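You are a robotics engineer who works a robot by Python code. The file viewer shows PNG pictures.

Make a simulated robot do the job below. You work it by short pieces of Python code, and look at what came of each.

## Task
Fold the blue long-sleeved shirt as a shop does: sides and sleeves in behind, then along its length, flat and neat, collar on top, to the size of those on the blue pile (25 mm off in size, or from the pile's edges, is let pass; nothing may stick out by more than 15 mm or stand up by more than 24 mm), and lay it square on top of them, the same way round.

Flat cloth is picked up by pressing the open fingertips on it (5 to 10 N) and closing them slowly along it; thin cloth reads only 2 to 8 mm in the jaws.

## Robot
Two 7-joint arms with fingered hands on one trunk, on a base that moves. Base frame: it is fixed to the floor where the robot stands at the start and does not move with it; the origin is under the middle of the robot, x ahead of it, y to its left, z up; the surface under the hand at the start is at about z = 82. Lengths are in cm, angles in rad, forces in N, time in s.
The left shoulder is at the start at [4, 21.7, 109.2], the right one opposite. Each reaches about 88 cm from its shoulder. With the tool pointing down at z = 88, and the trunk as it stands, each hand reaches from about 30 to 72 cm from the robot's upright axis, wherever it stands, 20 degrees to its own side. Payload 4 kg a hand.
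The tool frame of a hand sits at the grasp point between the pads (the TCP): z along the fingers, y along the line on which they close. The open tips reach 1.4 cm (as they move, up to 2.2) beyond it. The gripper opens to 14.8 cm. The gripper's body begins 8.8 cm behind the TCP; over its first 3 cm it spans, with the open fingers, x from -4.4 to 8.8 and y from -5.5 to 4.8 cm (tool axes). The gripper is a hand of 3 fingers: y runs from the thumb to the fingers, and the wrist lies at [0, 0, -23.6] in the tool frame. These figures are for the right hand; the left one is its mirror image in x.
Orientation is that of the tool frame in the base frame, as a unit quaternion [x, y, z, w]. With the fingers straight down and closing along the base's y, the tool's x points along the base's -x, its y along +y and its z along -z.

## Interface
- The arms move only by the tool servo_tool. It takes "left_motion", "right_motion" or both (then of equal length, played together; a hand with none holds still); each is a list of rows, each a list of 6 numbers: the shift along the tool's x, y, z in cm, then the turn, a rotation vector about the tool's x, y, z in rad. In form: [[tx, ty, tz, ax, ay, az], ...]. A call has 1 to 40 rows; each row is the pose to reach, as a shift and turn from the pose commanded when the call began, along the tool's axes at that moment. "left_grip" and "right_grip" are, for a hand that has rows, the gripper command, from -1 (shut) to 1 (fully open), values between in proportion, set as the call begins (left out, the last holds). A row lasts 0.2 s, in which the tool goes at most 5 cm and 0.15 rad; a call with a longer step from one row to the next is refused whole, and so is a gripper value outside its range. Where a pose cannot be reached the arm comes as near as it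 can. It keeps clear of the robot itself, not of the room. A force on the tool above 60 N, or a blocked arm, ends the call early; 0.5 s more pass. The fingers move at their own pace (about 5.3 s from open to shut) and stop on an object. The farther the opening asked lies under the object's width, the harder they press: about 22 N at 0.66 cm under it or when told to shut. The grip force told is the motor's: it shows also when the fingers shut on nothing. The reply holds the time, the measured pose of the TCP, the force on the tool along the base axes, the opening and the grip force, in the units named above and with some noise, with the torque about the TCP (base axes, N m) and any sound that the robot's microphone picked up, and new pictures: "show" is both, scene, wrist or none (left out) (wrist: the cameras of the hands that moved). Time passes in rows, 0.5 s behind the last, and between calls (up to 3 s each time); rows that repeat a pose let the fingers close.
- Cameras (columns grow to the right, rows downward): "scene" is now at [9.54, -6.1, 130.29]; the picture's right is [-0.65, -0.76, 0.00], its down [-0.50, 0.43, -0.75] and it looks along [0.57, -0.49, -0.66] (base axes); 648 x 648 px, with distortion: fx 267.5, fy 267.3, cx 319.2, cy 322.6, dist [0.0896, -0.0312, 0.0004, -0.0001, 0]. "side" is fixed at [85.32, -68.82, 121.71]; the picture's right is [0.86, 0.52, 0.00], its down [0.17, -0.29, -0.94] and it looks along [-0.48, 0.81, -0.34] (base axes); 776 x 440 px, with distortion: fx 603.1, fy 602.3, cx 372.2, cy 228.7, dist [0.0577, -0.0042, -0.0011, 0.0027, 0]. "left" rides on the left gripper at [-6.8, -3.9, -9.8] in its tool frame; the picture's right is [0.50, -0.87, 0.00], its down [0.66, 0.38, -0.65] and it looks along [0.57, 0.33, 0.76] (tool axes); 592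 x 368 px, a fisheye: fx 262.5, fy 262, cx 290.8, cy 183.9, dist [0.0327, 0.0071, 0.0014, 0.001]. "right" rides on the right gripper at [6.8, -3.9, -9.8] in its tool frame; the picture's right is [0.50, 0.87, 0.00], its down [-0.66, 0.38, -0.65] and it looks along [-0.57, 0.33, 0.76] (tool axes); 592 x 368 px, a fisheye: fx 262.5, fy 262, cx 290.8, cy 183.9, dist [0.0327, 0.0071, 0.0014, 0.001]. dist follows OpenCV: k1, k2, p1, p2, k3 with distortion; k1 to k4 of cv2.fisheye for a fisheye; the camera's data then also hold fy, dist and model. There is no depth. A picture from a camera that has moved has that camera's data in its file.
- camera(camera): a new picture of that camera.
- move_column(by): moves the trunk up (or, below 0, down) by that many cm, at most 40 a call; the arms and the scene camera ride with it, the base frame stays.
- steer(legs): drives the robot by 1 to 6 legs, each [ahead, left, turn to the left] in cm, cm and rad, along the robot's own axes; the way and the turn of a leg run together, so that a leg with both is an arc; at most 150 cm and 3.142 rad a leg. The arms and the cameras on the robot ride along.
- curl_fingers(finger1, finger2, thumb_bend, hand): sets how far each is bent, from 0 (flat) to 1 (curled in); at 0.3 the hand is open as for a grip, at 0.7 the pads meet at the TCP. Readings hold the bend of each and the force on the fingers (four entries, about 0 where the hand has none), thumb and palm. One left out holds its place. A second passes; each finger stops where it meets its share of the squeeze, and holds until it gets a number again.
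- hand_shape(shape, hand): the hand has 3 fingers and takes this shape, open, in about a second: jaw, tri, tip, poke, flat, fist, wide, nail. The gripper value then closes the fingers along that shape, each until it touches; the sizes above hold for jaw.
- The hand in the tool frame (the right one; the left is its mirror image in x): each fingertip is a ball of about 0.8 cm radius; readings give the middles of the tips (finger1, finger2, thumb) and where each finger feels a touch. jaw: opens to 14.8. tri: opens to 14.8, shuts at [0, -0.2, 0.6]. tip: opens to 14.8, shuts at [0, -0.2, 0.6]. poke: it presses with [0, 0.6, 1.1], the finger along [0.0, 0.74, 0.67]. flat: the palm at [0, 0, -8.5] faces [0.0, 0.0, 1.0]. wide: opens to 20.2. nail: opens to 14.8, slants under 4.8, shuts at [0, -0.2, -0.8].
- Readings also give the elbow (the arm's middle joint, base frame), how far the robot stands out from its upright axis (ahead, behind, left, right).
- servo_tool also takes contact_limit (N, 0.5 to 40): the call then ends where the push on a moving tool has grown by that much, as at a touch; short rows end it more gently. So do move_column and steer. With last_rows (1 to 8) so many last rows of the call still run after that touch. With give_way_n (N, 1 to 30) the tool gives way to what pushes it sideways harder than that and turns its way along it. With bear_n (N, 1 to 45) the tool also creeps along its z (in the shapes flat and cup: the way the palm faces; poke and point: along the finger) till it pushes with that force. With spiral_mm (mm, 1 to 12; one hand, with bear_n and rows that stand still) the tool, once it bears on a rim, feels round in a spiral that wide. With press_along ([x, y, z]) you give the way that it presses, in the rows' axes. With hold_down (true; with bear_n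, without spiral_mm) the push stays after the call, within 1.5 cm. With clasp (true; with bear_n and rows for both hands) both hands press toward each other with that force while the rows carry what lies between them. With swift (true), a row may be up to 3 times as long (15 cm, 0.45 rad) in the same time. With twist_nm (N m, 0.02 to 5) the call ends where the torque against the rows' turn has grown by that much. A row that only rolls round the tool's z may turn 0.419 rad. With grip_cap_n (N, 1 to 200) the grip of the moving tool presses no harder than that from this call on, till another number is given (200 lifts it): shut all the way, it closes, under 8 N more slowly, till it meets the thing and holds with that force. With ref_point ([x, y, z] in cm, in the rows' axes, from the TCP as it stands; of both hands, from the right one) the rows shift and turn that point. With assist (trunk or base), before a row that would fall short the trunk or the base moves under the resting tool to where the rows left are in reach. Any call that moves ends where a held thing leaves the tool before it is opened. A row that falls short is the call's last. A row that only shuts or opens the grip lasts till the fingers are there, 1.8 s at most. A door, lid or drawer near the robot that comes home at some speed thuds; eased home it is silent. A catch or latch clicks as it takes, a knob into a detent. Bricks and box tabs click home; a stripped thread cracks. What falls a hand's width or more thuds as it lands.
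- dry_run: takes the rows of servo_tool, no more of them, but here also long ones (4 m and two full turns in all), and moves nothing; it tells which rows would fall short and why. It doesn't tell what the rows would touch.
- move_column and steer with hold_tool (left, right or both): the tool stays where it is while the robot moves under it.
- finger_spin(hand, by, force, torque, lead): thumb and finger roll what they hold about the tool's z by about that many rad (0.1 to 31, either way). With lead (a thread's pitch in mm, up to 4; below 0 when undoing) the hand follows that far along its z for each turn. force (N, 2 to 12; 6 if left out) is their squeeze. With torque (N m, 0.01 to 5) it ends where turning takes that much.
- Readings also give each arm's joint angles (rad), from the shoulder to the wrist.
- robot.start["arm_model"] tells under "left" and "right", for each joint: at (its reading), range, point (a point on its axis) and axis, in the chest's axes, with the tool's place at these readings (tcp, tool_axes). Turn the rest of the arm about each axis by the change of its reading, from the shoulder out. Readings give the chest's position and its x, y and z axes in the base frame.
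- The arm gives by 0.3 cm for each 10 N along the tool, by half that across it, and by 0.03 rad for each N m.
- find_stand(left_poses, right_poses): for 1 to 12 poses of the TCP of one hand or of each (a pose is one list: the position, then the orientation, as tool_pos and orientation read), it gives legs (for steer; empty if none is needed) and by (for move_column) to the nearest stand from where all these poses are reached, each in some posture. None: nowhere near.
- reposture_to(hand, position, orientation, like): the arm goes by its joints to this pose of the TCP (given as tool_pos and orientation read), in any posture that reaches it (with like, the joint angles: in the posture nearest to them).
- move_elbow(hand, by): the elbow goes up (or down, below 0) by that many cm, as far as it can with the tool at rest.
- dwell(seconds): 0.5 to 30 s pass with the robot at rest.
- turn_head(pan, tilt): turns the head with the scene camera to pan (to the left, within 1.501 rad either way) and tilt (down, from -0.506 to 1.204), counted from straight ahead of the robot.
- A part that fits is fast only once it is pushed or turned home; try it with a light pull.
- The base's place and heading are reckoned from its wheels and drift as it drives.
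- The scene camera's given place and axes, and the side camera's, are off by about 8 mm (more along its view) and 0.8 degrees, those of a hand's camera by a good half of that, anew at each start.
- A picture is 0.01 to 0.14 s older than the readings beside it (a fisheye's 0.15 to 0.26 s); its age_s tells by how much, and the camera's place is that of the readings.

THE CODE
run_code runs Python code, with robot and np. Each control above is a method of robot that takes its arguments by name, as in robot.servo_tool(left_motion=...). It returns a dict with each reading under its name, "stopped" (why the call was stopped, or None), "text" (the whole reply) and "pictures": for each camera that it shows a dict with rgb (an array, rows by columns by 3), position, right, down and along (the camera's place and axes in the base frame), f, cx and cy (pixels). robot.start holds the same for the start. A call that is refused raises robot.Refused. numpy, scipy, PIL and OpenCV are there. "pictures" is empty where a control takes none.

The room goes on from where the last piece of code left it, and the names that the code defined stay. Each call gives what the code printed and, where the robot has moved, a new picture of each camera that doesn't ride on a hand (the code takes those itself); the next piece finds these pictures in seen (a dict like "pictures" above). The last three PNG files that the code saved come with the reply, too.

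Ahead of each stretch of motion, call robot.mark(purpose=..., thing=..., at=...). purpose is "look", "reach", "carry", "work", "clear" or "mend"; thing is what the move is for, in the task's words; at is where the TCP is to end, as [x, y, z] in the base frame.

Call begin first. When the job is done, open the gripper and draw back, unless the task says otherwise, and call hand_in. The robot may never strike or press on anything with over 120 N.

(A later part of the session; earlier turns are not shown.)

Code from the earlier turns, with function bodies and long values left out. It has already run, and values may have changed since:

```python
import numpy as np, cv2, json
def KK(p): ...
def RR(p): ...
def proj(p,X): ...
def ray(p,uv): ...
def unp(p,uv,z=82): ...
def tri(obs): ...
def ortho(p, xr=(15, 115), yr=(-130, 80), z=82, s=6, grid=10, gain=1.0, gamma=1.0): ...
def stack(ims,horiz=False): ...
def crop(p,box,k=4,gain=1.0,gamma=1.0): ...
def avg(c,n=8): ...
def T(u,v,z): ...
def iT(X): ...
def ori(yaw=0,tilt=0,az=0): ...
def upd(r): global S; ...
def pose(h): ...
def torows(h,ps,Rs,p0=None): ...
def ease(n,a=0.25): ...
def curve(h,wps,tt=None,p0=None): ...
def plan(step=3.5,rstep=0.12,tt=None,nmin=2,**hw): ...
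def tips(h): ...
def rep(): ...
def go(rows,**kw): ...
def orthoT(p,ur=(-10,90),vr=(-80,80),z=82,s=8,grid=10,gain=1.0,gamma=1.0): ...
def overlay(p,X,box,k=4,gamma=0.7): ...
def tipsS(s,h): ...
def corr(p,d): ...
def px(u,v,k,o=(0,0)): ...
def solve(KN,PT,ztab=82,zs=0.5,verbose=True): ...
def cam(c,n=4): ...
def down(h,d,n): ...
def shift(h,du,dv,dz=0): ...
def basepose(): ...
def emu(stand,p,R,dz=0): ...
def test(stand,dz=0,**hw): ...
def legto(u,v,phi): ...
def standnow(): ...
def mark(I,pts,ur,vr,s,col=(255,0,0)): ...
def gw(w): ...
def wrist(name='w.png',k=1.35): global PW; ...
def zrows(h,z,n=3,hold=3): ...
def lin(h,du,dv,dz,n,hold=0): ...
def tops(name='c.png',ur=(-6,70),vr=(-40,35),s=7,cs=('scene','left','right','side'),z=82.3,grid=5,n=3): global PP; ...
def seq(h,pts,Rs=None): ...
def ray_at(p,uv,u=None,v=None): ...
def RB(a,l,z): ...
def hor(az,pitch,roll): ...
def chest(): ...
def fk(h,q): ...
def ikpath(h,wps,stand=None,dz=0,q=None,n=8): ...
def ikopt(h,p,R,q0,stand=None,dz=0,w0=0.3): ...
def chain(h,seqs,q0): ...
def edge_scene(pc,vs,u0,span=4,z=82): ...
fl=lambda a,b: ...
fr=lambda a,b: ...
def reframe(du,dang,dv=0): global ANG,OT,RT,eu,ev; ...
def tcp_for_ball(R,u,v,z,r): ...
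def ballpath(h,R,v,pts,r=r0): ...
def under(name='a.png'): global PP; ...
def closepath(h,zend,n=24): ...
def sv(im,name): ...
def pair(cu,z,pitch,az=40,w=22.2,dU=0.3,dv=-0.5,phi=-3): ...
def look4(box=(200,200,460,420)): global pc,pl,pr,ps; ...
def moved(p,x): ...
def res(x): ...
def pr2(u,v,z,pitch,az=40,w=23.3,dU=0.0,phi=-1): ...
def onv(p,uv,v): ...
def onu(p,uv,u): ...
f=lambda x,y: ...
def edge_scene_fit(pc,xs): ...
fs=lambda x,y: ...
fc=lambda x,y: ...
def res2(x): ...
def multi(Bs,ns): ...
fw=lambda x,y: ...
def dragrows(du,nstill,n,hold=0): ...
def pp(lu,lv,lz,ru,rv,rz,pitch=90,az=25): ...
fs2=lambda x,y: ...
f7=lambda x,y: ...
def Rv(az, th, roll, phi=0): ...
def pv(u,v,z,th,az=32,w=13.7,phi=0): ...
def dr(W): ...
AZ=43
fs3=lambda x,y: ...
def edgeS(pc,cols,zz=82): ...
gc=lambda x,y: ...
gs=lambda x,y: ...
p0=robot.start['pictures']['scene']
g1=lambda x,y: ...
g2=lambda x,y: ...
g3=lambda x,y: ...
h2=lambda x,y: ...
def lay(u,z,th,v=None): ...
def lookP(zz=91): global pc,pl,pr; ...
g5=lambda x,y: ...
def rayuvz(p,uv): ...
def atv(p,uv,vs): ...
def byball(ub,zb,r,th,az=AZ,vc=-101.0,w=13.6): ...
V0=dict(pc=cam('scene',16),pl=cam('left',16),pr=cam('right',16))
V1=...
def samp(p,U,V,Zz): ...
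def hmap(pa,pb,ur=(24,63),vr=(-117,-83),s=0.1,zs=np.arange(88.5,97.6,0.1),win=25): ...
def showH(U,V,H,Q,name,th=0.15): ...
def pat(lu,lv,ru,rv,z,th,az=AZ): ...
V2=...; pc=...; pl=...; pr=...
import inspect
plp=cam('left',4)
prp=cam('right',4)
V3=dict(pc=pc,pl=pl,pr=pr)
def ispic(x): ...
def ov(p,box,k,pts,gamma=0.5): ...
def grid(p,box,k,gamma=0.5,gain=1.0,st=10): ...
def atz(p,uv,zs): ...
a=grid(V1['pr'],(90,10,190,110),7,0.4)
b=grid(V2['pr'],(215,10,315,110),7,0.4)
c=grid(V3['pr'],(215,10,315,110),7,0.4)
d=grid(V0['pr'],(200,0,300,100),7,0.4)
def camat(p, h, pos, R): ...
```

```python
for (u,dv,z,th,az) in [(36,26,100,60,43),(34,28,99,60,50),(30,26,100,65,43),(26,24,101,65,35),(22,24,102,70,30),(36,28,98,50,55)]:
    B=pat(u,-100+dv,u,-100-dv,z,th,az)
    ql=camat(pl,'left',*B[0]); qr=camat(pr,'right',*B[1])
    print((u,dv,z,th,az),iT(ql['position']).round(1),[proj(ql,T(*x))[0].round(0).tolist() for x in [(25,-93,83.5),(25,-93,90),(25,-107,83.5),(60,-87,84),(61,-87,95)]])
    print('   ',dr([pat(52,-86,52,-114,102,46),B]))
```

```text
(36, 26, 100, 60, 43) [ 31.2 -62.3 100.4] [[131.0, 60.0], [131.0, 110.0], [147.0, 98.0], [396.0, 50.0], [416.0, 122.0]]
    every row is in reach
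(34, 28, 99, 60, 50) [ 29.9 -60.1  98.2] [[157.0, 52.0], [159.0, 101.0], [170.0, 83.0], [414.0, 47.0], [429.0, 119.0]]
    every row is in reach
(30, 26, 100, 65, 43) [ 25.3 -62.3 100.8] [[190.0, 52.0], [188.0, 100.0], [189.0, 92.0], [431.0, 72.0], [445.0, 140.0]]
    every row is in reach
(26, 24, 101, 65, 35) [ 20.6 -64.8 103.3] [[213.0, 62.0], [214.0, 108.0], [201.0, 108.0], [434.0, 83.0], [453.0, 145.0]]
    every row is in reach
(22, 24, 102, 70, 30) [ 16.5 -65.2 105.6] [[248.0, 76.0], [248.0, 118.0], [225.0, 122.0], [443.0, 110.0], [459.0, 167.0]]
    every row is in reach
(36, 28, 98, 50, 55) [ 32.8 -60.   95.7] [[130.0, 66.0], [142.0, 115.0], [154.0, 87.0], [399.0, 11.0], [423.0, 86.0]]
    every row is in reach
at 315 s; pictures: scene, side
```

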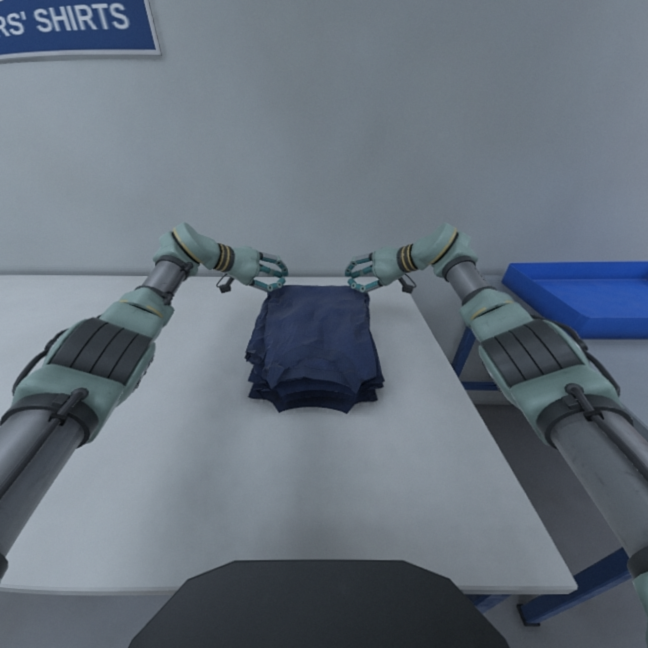

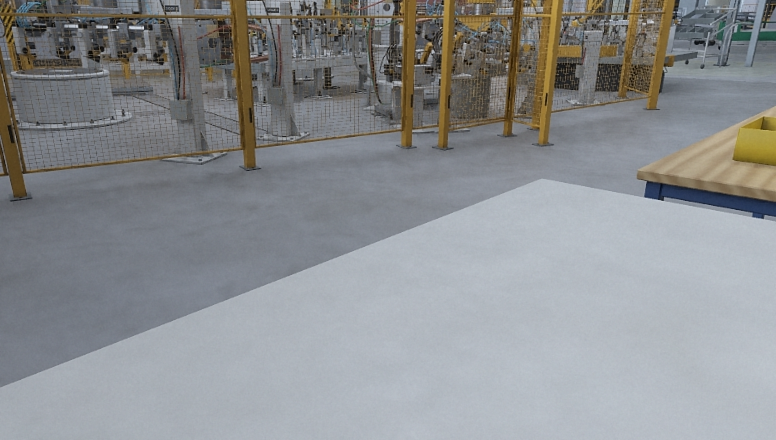

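```python
M=pat(50,-84,50,-116,102,48); B=pat(28,-75,28,-125,100.5,58,43)
print(dr([M,B]))
robot.mark(purpose="clear",thing="blue long-sleeved shirt on the blue pile",at=[float(x) for x in B[0][0]])
rows=plan(3.5,left=[M[0],B[0]],right=[M[1],B[1]])
print(len(rows['left_motion']))
r=go(rows); rep()
lookP(91); V4=dict(pc=pc,pl=pl,pr=pr)
sv(np.vstack([np.asarray(grid(pl,(160,10,470,180),5,0.5)),np.asarray(grid(pr,(110,10,420,180),5,0.45))]),'b.png')
```

```text
every row is in reach
13
t 318.4 stopped None base [-14.18, -98.46, -0.181] chest z 108.84
left uvz [ 27.97 -74.96 100.67] F [1.0, -1.9, -1.6] w 0.7 gf 0.0 ff [0.1, 0.0, 0.0, 0.1, 0.0, 0.1] q [ 0.91  1.01 -0.37  1.87 -1.91  1.7   0.99] elb [ -2. -49.  99.]
   tips [[27.1, -75.39, 99.7], [28.37, -76.2, 101.22], [29.15, -74.59, 99.99]]
right uvz [  27.95 -124.92  100.39] F [-0.6, -0.4, 0.5] w 0.82 gf 0.0 ff [0.0, 0.1, 0.0, 0.1, 0.0, 0.0] q [ 0.9   0.97 -0.36  1.94 -1.96  1.69  1.07] elb [  -0. -152.   98.]
   tips [[27.1, -124.48, 99.36], [28.31, -123.79, 100.9], [29.09, -125.25, 99.76]]
at 318 s; pictures: scene, side, c.png, a.png, b.png
```

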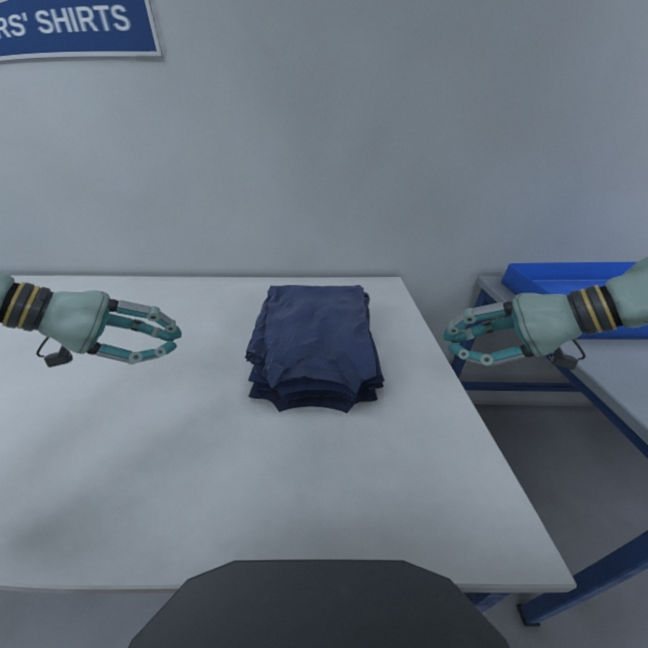

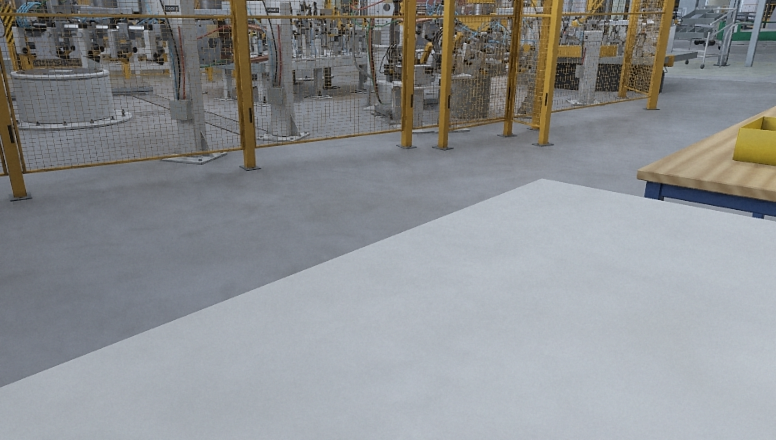

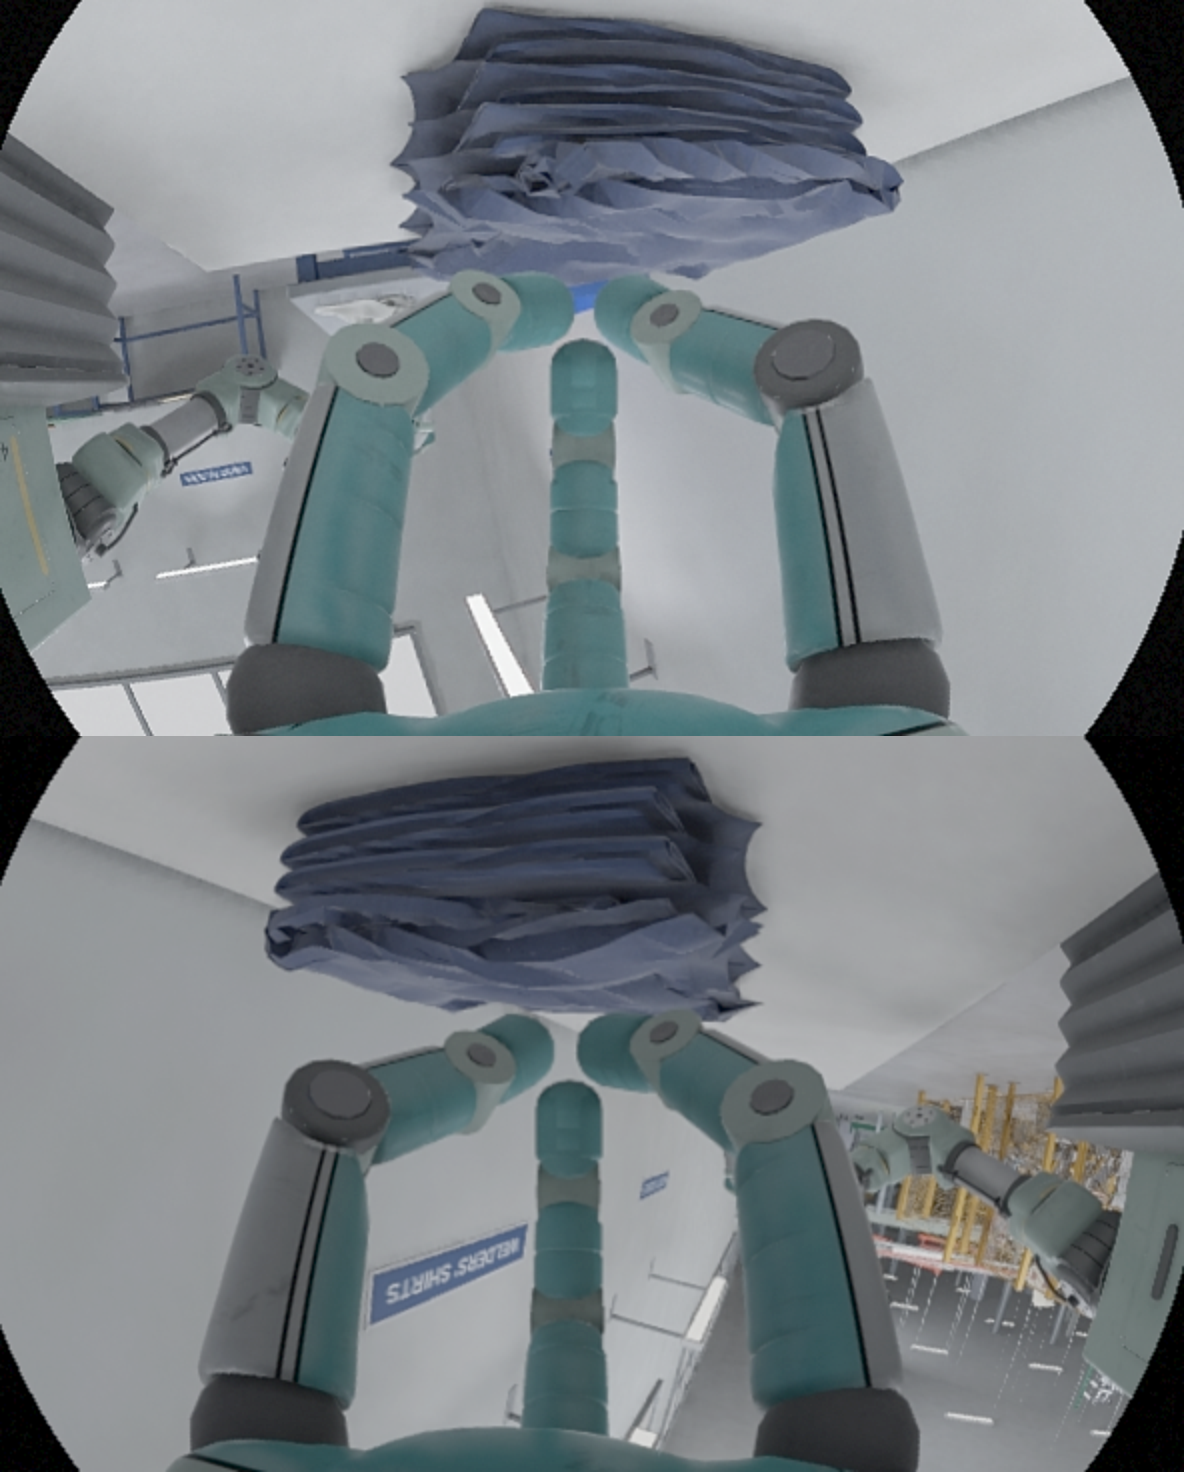

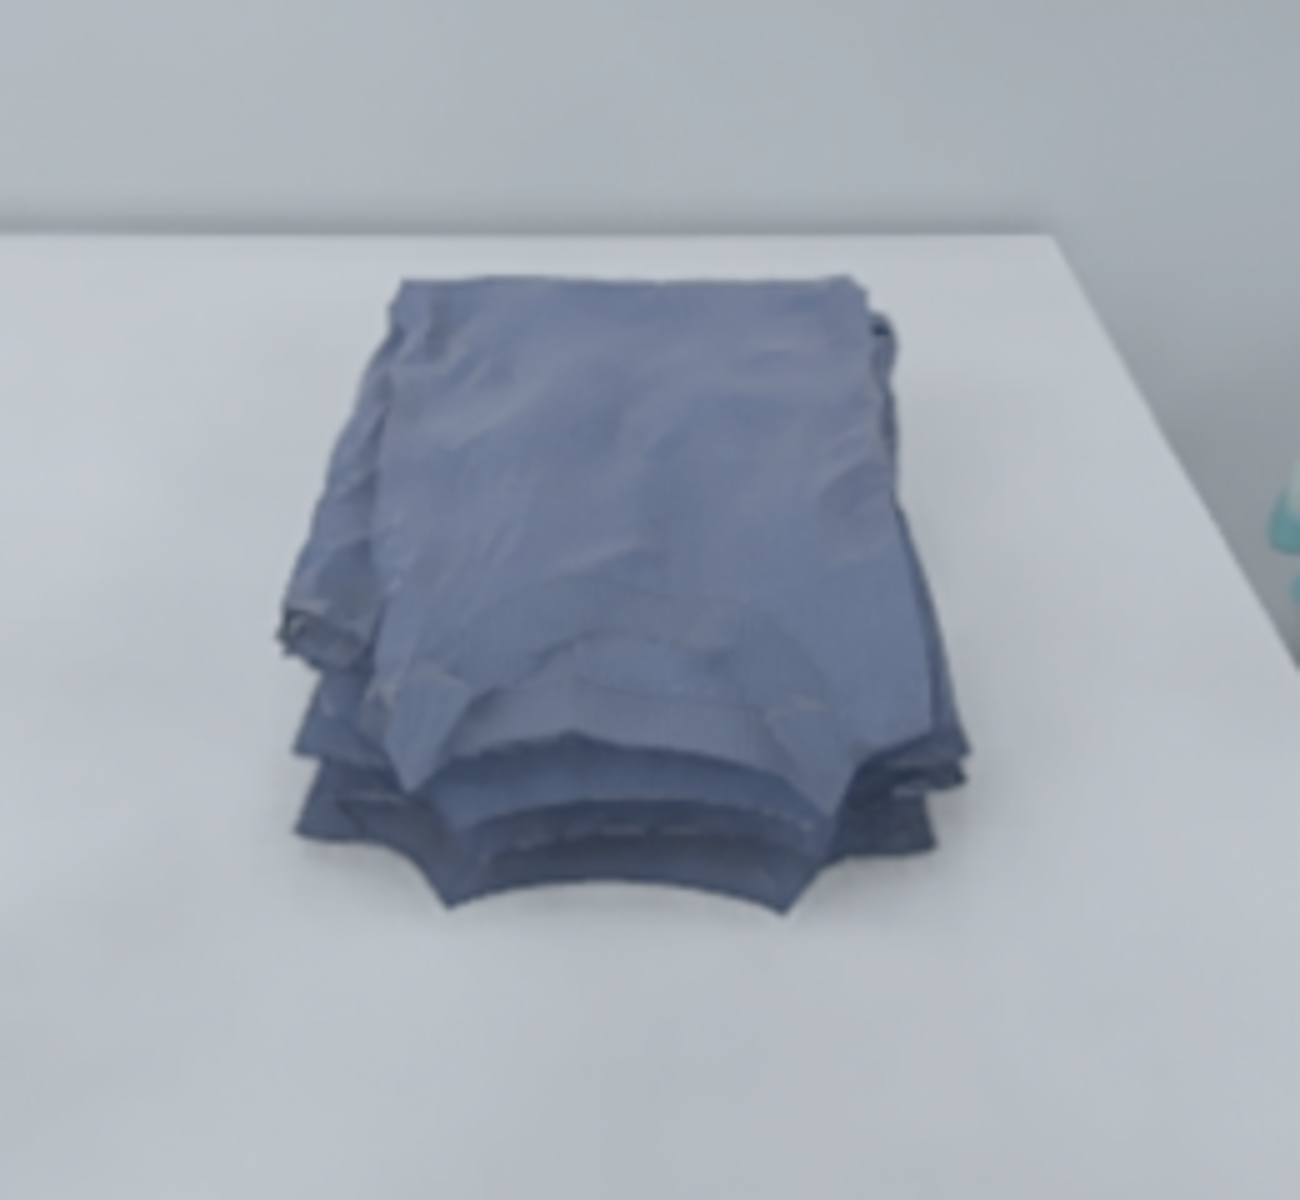

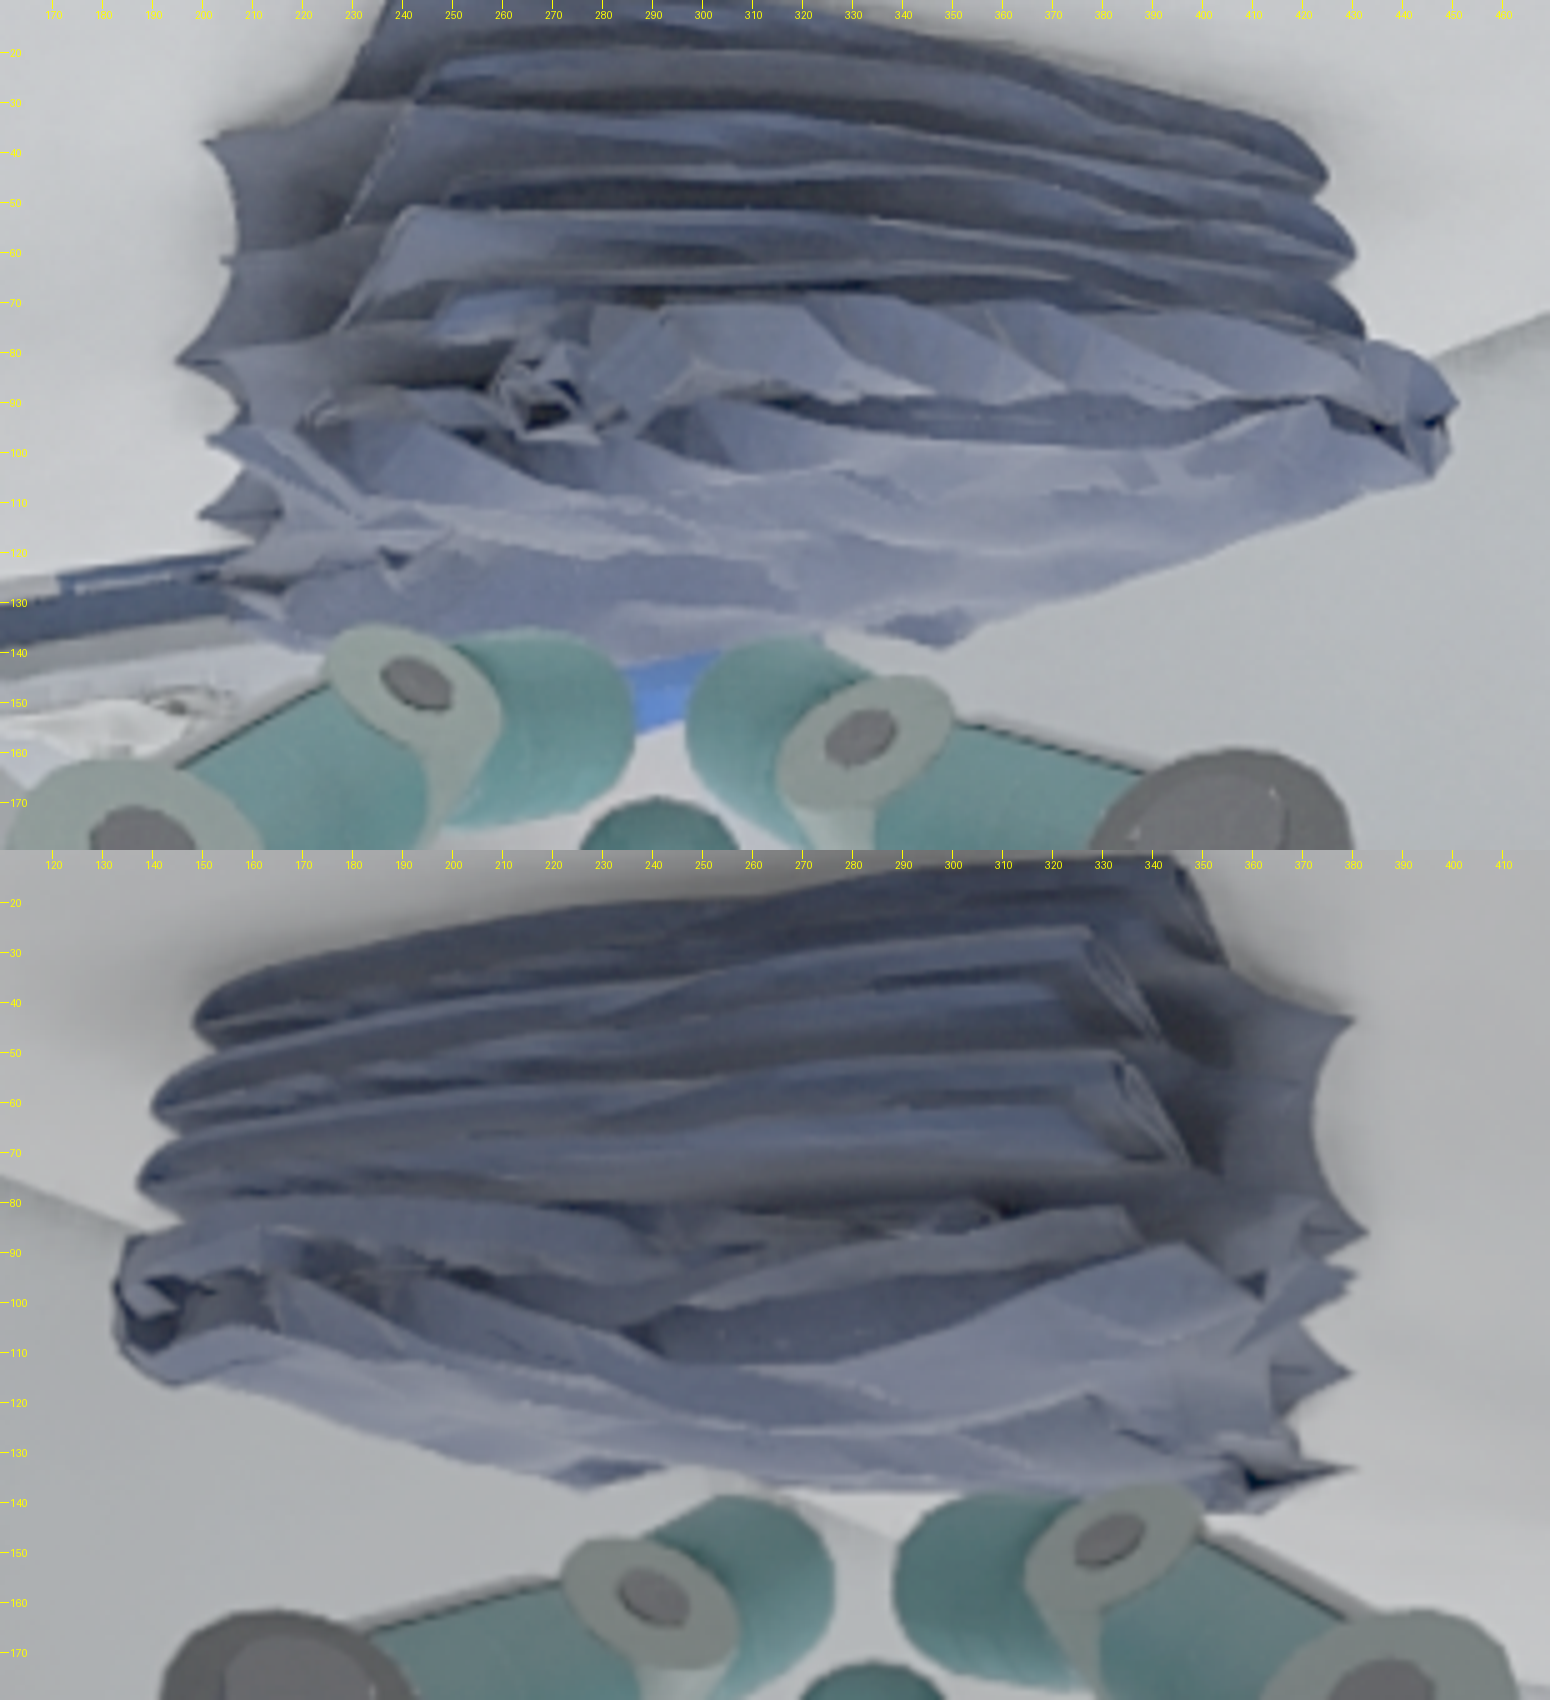

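```python
def tr(nm,obs):
    X,e=tri(obs); print(nm,iT(X).round(2),[x.tolist() for x in e]); return iT(X)
tr('bot tipL',[(pl,(200,38)),(pr,(383.3,86)),(pc,(279.3,411.7))])
tr('bot tipR',[(pl,(194,82)),(pr,(380.7,43.3)),(pc,(346.2,412.7))])
tr('mid tipL',[(pl,(203.3,61.5)),(pr,(379.8,114))])
tr('mid tipR',[(pl,(198.8,113)),(pr,(374,66))])
tr('top tipL',[(pl,(203.5,82)),(pr,(381,133.3))])
tr('our tipL',[(pl,(200.6,97.3)),(pr,(381,133.3)),(pc,(271.5,388.8))])
tr('our tipR',[(pl,(205,129)),(pr,(379.5,98)),(pc,(355.5,394))])
for uv in [(200,38),(203.3,61.5),(203.5,82),(200.6,97.3)]: print('L tip',uv,atv(pl,uv,[-92,-93,-94]))
for uv in [(194,82),(198.8,113),(203,125),(205,129)]: print('R tip from left',uv,atv(pl,uv,[-106.5,-108]))
for uv in [(380.7,43.3),(373,79),(381,94.5),(379.5,98)]: print('R tip',uv,atv(pr,uv,[-106.5,-108]))
for uv in [(383.3,86),(379.8,114),(381,133.3)]: print('L tip from right',uv,atv(pr,uv,[-92,-93,-94]))
for uv in [(425,45),(430.5,60),(432.5,76),(451.3,90.3),(449.5,99)]: print('L far',uv,atv(pl,uv,[-86,-87,-88]))
for uv in [(148,44),(139.6,61),(137,76),(134,87),(132,96),(132.3,105)]: print('R far',uv,atv(pr,uv,[-113,-114,-115]))
tr('top far L',[(pl,(432.5,76)),(plp,(317.5,48))])
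tr('top far R',[(pr,(137,76)),(prp,(241,28))])
tr('our far L',[(pl,(449.5,99)),(V3['pl'],(358.5,22))])
tr('our far R',[(pr,(133.5,109)),(V3['pr'],(231.7,61))])
tr('our top R',[(pr,(145,116.5)),(V3['pr'],(279,99))])
sv(np.hstack([np.asarray(grid(pl,(185,25,245,145),12,0.5)),np.asarray(grid(pr,(335,25,395,145),12,0.45))]),'a.png')
```

```text
bot tipL [ 26.23 -92.77  82.35] [[0.3, 0.2], [0.1, -0.1], [-0.1, 0.2]]
bot tipR [  25.93 -106.69   82.33] [[0.5, -0.0], [0.1, 0.4], [0.1, 0.4]]
mid tipL [ 26.28 -90.63  86.84] [[1.6, 0.2], [1.0, -0.1]]
mid tipR [  26.19 -109.69   87.1 ] [[-0.4, -0.1], [-0.7, 0.1]]
top tipL [ 25.82 -89.11  89.99] [[0.8, 0.1], [0.5, -0.1]]
our tipL [ 25.52 -92.07  90.52] [[0.1, -0.2], [1.2, -0.7], [-0.0, -1.3]]
our tipR [  25.7  -107.92   90.04] [[-7.1, -2.3], [-3.4, -1.2], [-0.4, -5.5]]
L tip (200, 38) [[26.1, -92.0, 82.8], [26.2, -93.0, 82.2], [26.3, -94.0, 81.5]]
L tip (203.3, 61.5) [[26.3, -92.0, 86.1], [26.4, -93.0, 85.6], [26.5, -94.0, 85.1]]
L tip (203.5, 82) [[26.0, -92.0, 88.7], [26.1, -93.0, 88.3], [26.2, -94.0, 87.9]]
L tip (200.6, 97.3) [[25.5, -92.0, 90.6], [25.6, -93.0, 90.2], [25.7, -94.0, 89.8]]
R tip from left (194, 82) [[25.8, -106.5, 82.4], [25.9, -108.0, 81.8]]
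R tip from left (198.8, 113) [[26.1, -106.5, 88.1], [26.2, -108.0, 87.6]]
R tip from left (203, 125) [[26.5, -106.5, 90.2], [26.6, -108.0, 89.8]]
R tip from left (205, 129) [[26.7, -106.5, 90.9], [26.9, -108.0, 90.6]]
R tip (380.7, 43.3) [[26.0, -106.5, 82.2], [25.8, -108.0, 83.1]]
R tip (373, 79) [[26.5, -106.5, 87.3], [26.3, -108.0, 87.9]]
R tip (381, 94.5) [[25.3, -106.5, 89.2], [25.2, -108.0, 89.7]]
R tip (379.5, 98) [[25.4, -106.5, 89.6], [25.3, -108.0, 90.2]]
L tip from right (383.3, 86) [[26.3, -92.0, 82.0], [26.2, -93.0, 82.5], [26.1, -94.0, 82.9]]
L tip from right (379.8, 114) [[26.3, -92.0, 87.3], [26.3, -93.0, 87.6], [26.2, -94.0, 87.9]]
L tip from right (381, 133.3) [[25.7, -92.0, 90.7], [25.6, -93.0, 90.9], [25.6, -94.0, 91.1]]
L far (425, 45) [[57.2, -86.0, 84.9], [58.7, -87.0, 84.2], [60.2, -88.0, 83.4]]
L far (430.5, 60) [[57.5, -86.0, 87.3], [59.0, -87.0, 86.8], [60.5, -88.0, 86.2]]
L far (432.5, 76) [[56.8, -86.0, 90.0], [58.3, -87.0, 89.5], [59.8, -88.0, 89.0]]
L far (451.3, 90.3) [[61.1, -86.0, 92.0], [62.8, -87.0, 91.6], [64.4, -88.0, 91.2]]
L far (449.5, 99) [[59.9, -86.0, 93.4], [61.5, -87.0, 93.1], [63.2, -88.0, 92.8]]
R far (148, 44) [[60.9, -113.0, 82.9], [59.3, -114.0, 83.7], [57.7, -115.0, 84.4]]
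R far (139.6, 61) [[61.9, -113.0, 85.9], [60.3, -114.0, 86.5], [58.6, -115.0, 87.1]]
R far (137, 76) [[61.4, -113.0, 88.6], [59.8, -114.0, 89.1], [58.1, -115.0, 89.6]]
R far (134, 87) [[61.5, -113.0, 90.5], [59.8, -114.0, 90.9], [58.2, -115.0, 91.4]]
R far (132, 96) [[61.4, -113.0, 92.0], [59.7, -114.0, 92.4], [58.1, -115.0, 92.8]]
R far (132.3, 105) [[60.6, -113.0, 93.6], [59.0, -114.0, 93.8], [57.4, -115.0, 94.1]]
top far L [ 58.76 -87.34  89.47] [[0.1, 0.7], [-0.9, -2.4]]
top far R [  59.13 -114.4    89.33] [[0.0, 0.0], [-0.0, -0.1]]
our far L [ 62.45 -87.62  92.98] [[-0.2, 0.4], [0.4, -1.4]]
our far R [  60.79 -112.46   94.2 ] [[0.1, 0.8], [0.3, -2.6]]
our top R [  57.86 -111.96   95.26] [[-0.0, 0.6], [0.7, -2.0]]
at 318 s; pictures: a.png
```

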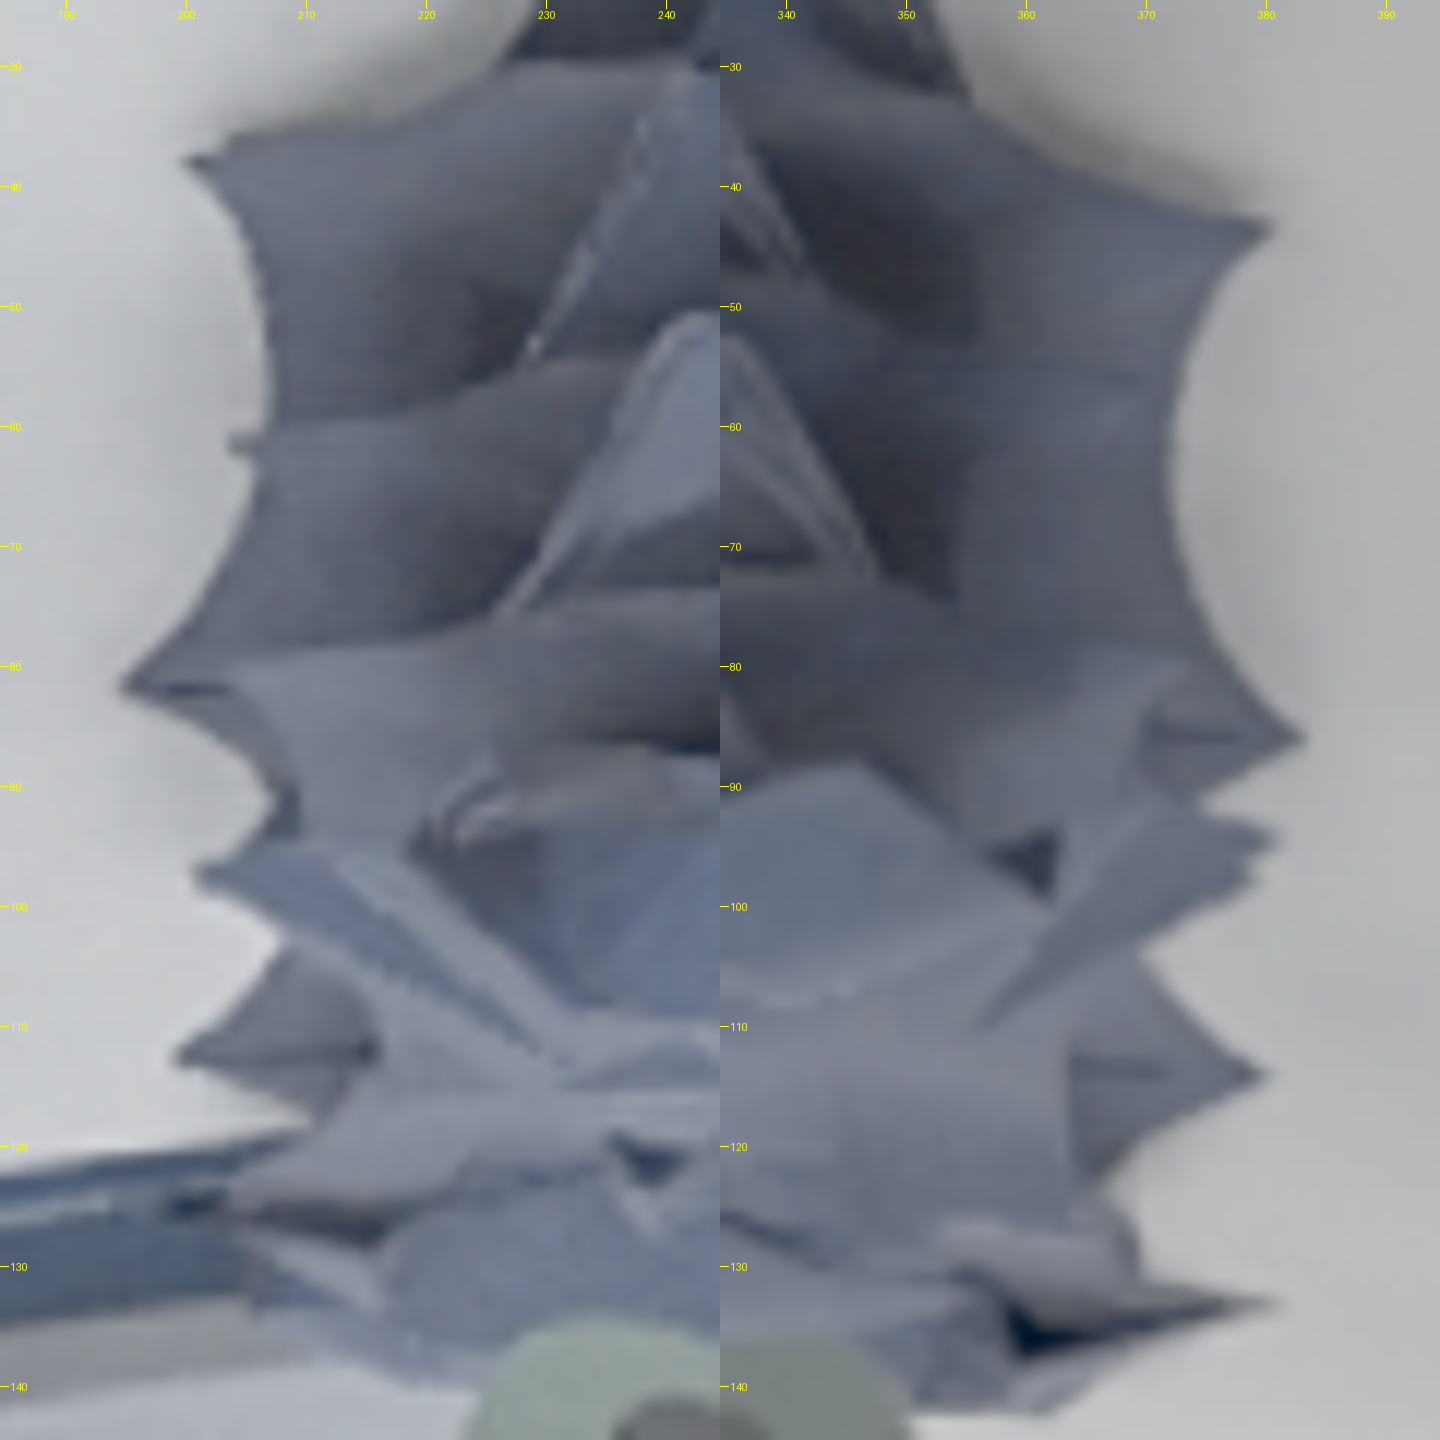

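```python
tr('hem R',[(V1['pr'],(463,42.5)),(pr,(334,81))])
tr('sh R',[(V1['pr'],(476,55.3)),(pr,(346.5,88)),(pc,(376,375.5))])
tr('hem L a',[(V1['pl'],(130.5,22)),(pl,(257.5,86)),(pc,(245.5,357))])
tr('sh L',[(V1['pl'],(106.5,71)),(pl,(219,94))])
tr('far L top',[(pl,(446,105)),(pc,(270.3,286)),(V3['pl'],(341.5,45))])
tr('far L low',[(pl,(451.3,90.3)),(V1['pl'],(472.3,42.3))])
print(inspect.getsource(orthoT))
sv(orthoT(p0,(-10,80),(-75,75),82,8,10,1.0,0.6),'a.png')
sv(np.vstack([np.asarray(grid(pl,(200,50,340,130),11,0.55)),np.asarray(grid(pr,(230,60,370,140),11,0.45,1.1))]),'b.png')
sv(np.vstack([np.asarray(grid(pl,(330,50,470,130),11,0.55)),np.asarray(grid(pr,(120,60,260,140),11,0.45,1.1))]),'c.png')
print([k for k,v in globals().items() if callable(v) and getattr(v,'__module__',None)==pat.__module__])
```

```text
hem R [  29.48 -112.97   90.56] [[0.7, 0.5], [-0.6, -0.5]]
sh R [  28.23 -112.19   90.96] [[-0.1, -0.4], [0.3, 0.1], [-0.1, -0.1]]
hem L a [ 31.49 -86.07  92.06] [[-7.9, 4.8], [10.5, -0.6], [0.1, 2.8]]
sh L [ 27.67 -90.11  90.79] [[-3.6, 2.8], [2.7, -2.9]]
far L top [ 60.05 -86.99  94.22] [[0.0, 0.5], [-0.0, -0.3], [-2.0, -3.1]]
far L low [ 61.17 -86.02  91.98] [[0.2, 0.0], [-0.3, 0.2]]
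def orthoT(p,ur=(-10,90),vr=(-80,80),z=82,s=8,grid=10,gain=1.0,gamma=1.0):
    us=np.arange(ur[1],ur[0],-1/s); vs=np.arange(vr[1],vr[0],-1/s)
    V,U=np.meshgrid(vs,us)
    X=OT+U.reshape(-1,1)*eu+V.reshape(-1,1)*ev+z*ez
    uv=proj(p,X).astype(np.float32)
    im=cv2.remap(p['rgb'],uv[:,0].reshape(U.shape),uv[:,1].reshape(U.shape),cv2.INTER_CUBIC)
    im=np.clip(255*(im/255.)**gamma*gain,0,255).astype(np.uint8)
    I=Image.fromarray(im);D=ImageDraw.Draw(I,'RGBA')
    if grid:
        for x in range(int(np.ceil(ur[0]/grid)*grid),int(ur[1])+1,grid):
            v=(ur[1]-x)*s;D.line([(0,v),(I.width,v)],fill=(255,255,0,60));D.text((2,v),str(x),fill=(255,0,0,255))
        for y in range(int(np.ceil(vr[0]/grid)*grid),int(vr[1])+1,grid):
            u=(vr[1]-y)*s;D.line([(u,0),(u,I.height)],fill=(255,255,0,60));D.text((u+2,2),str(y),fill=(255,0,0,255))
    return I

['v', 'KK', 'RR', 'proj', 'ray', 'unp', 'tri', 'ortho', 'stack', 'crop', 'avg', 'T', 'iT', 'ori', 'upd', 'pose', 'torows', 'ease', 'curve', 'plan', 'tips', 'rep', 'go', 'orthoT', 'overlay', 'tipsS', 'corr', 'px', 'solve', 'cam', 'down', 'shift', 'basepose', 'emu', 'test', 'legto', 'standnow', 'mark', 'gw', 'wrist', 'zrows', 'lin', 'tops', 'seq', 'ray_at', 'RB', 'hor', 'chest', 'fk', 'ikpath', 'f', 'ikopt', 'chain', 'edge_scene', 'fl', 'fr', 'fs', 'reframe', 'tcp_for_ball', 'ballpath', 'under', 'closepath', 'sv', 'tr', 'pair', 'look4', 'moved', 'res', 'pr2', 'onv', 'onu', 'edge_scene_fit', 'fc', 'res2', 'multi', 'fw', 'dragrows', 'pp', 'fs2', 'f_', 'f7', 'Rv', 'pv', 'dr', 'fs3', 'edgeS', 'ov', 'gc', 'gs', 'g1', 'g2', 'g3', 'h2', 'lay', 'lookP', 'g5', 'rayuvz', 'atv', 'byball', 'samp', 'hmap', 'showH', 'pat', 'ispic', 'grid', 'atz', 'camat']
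at 318 s; pictures: a.png, b.png, c.png
```

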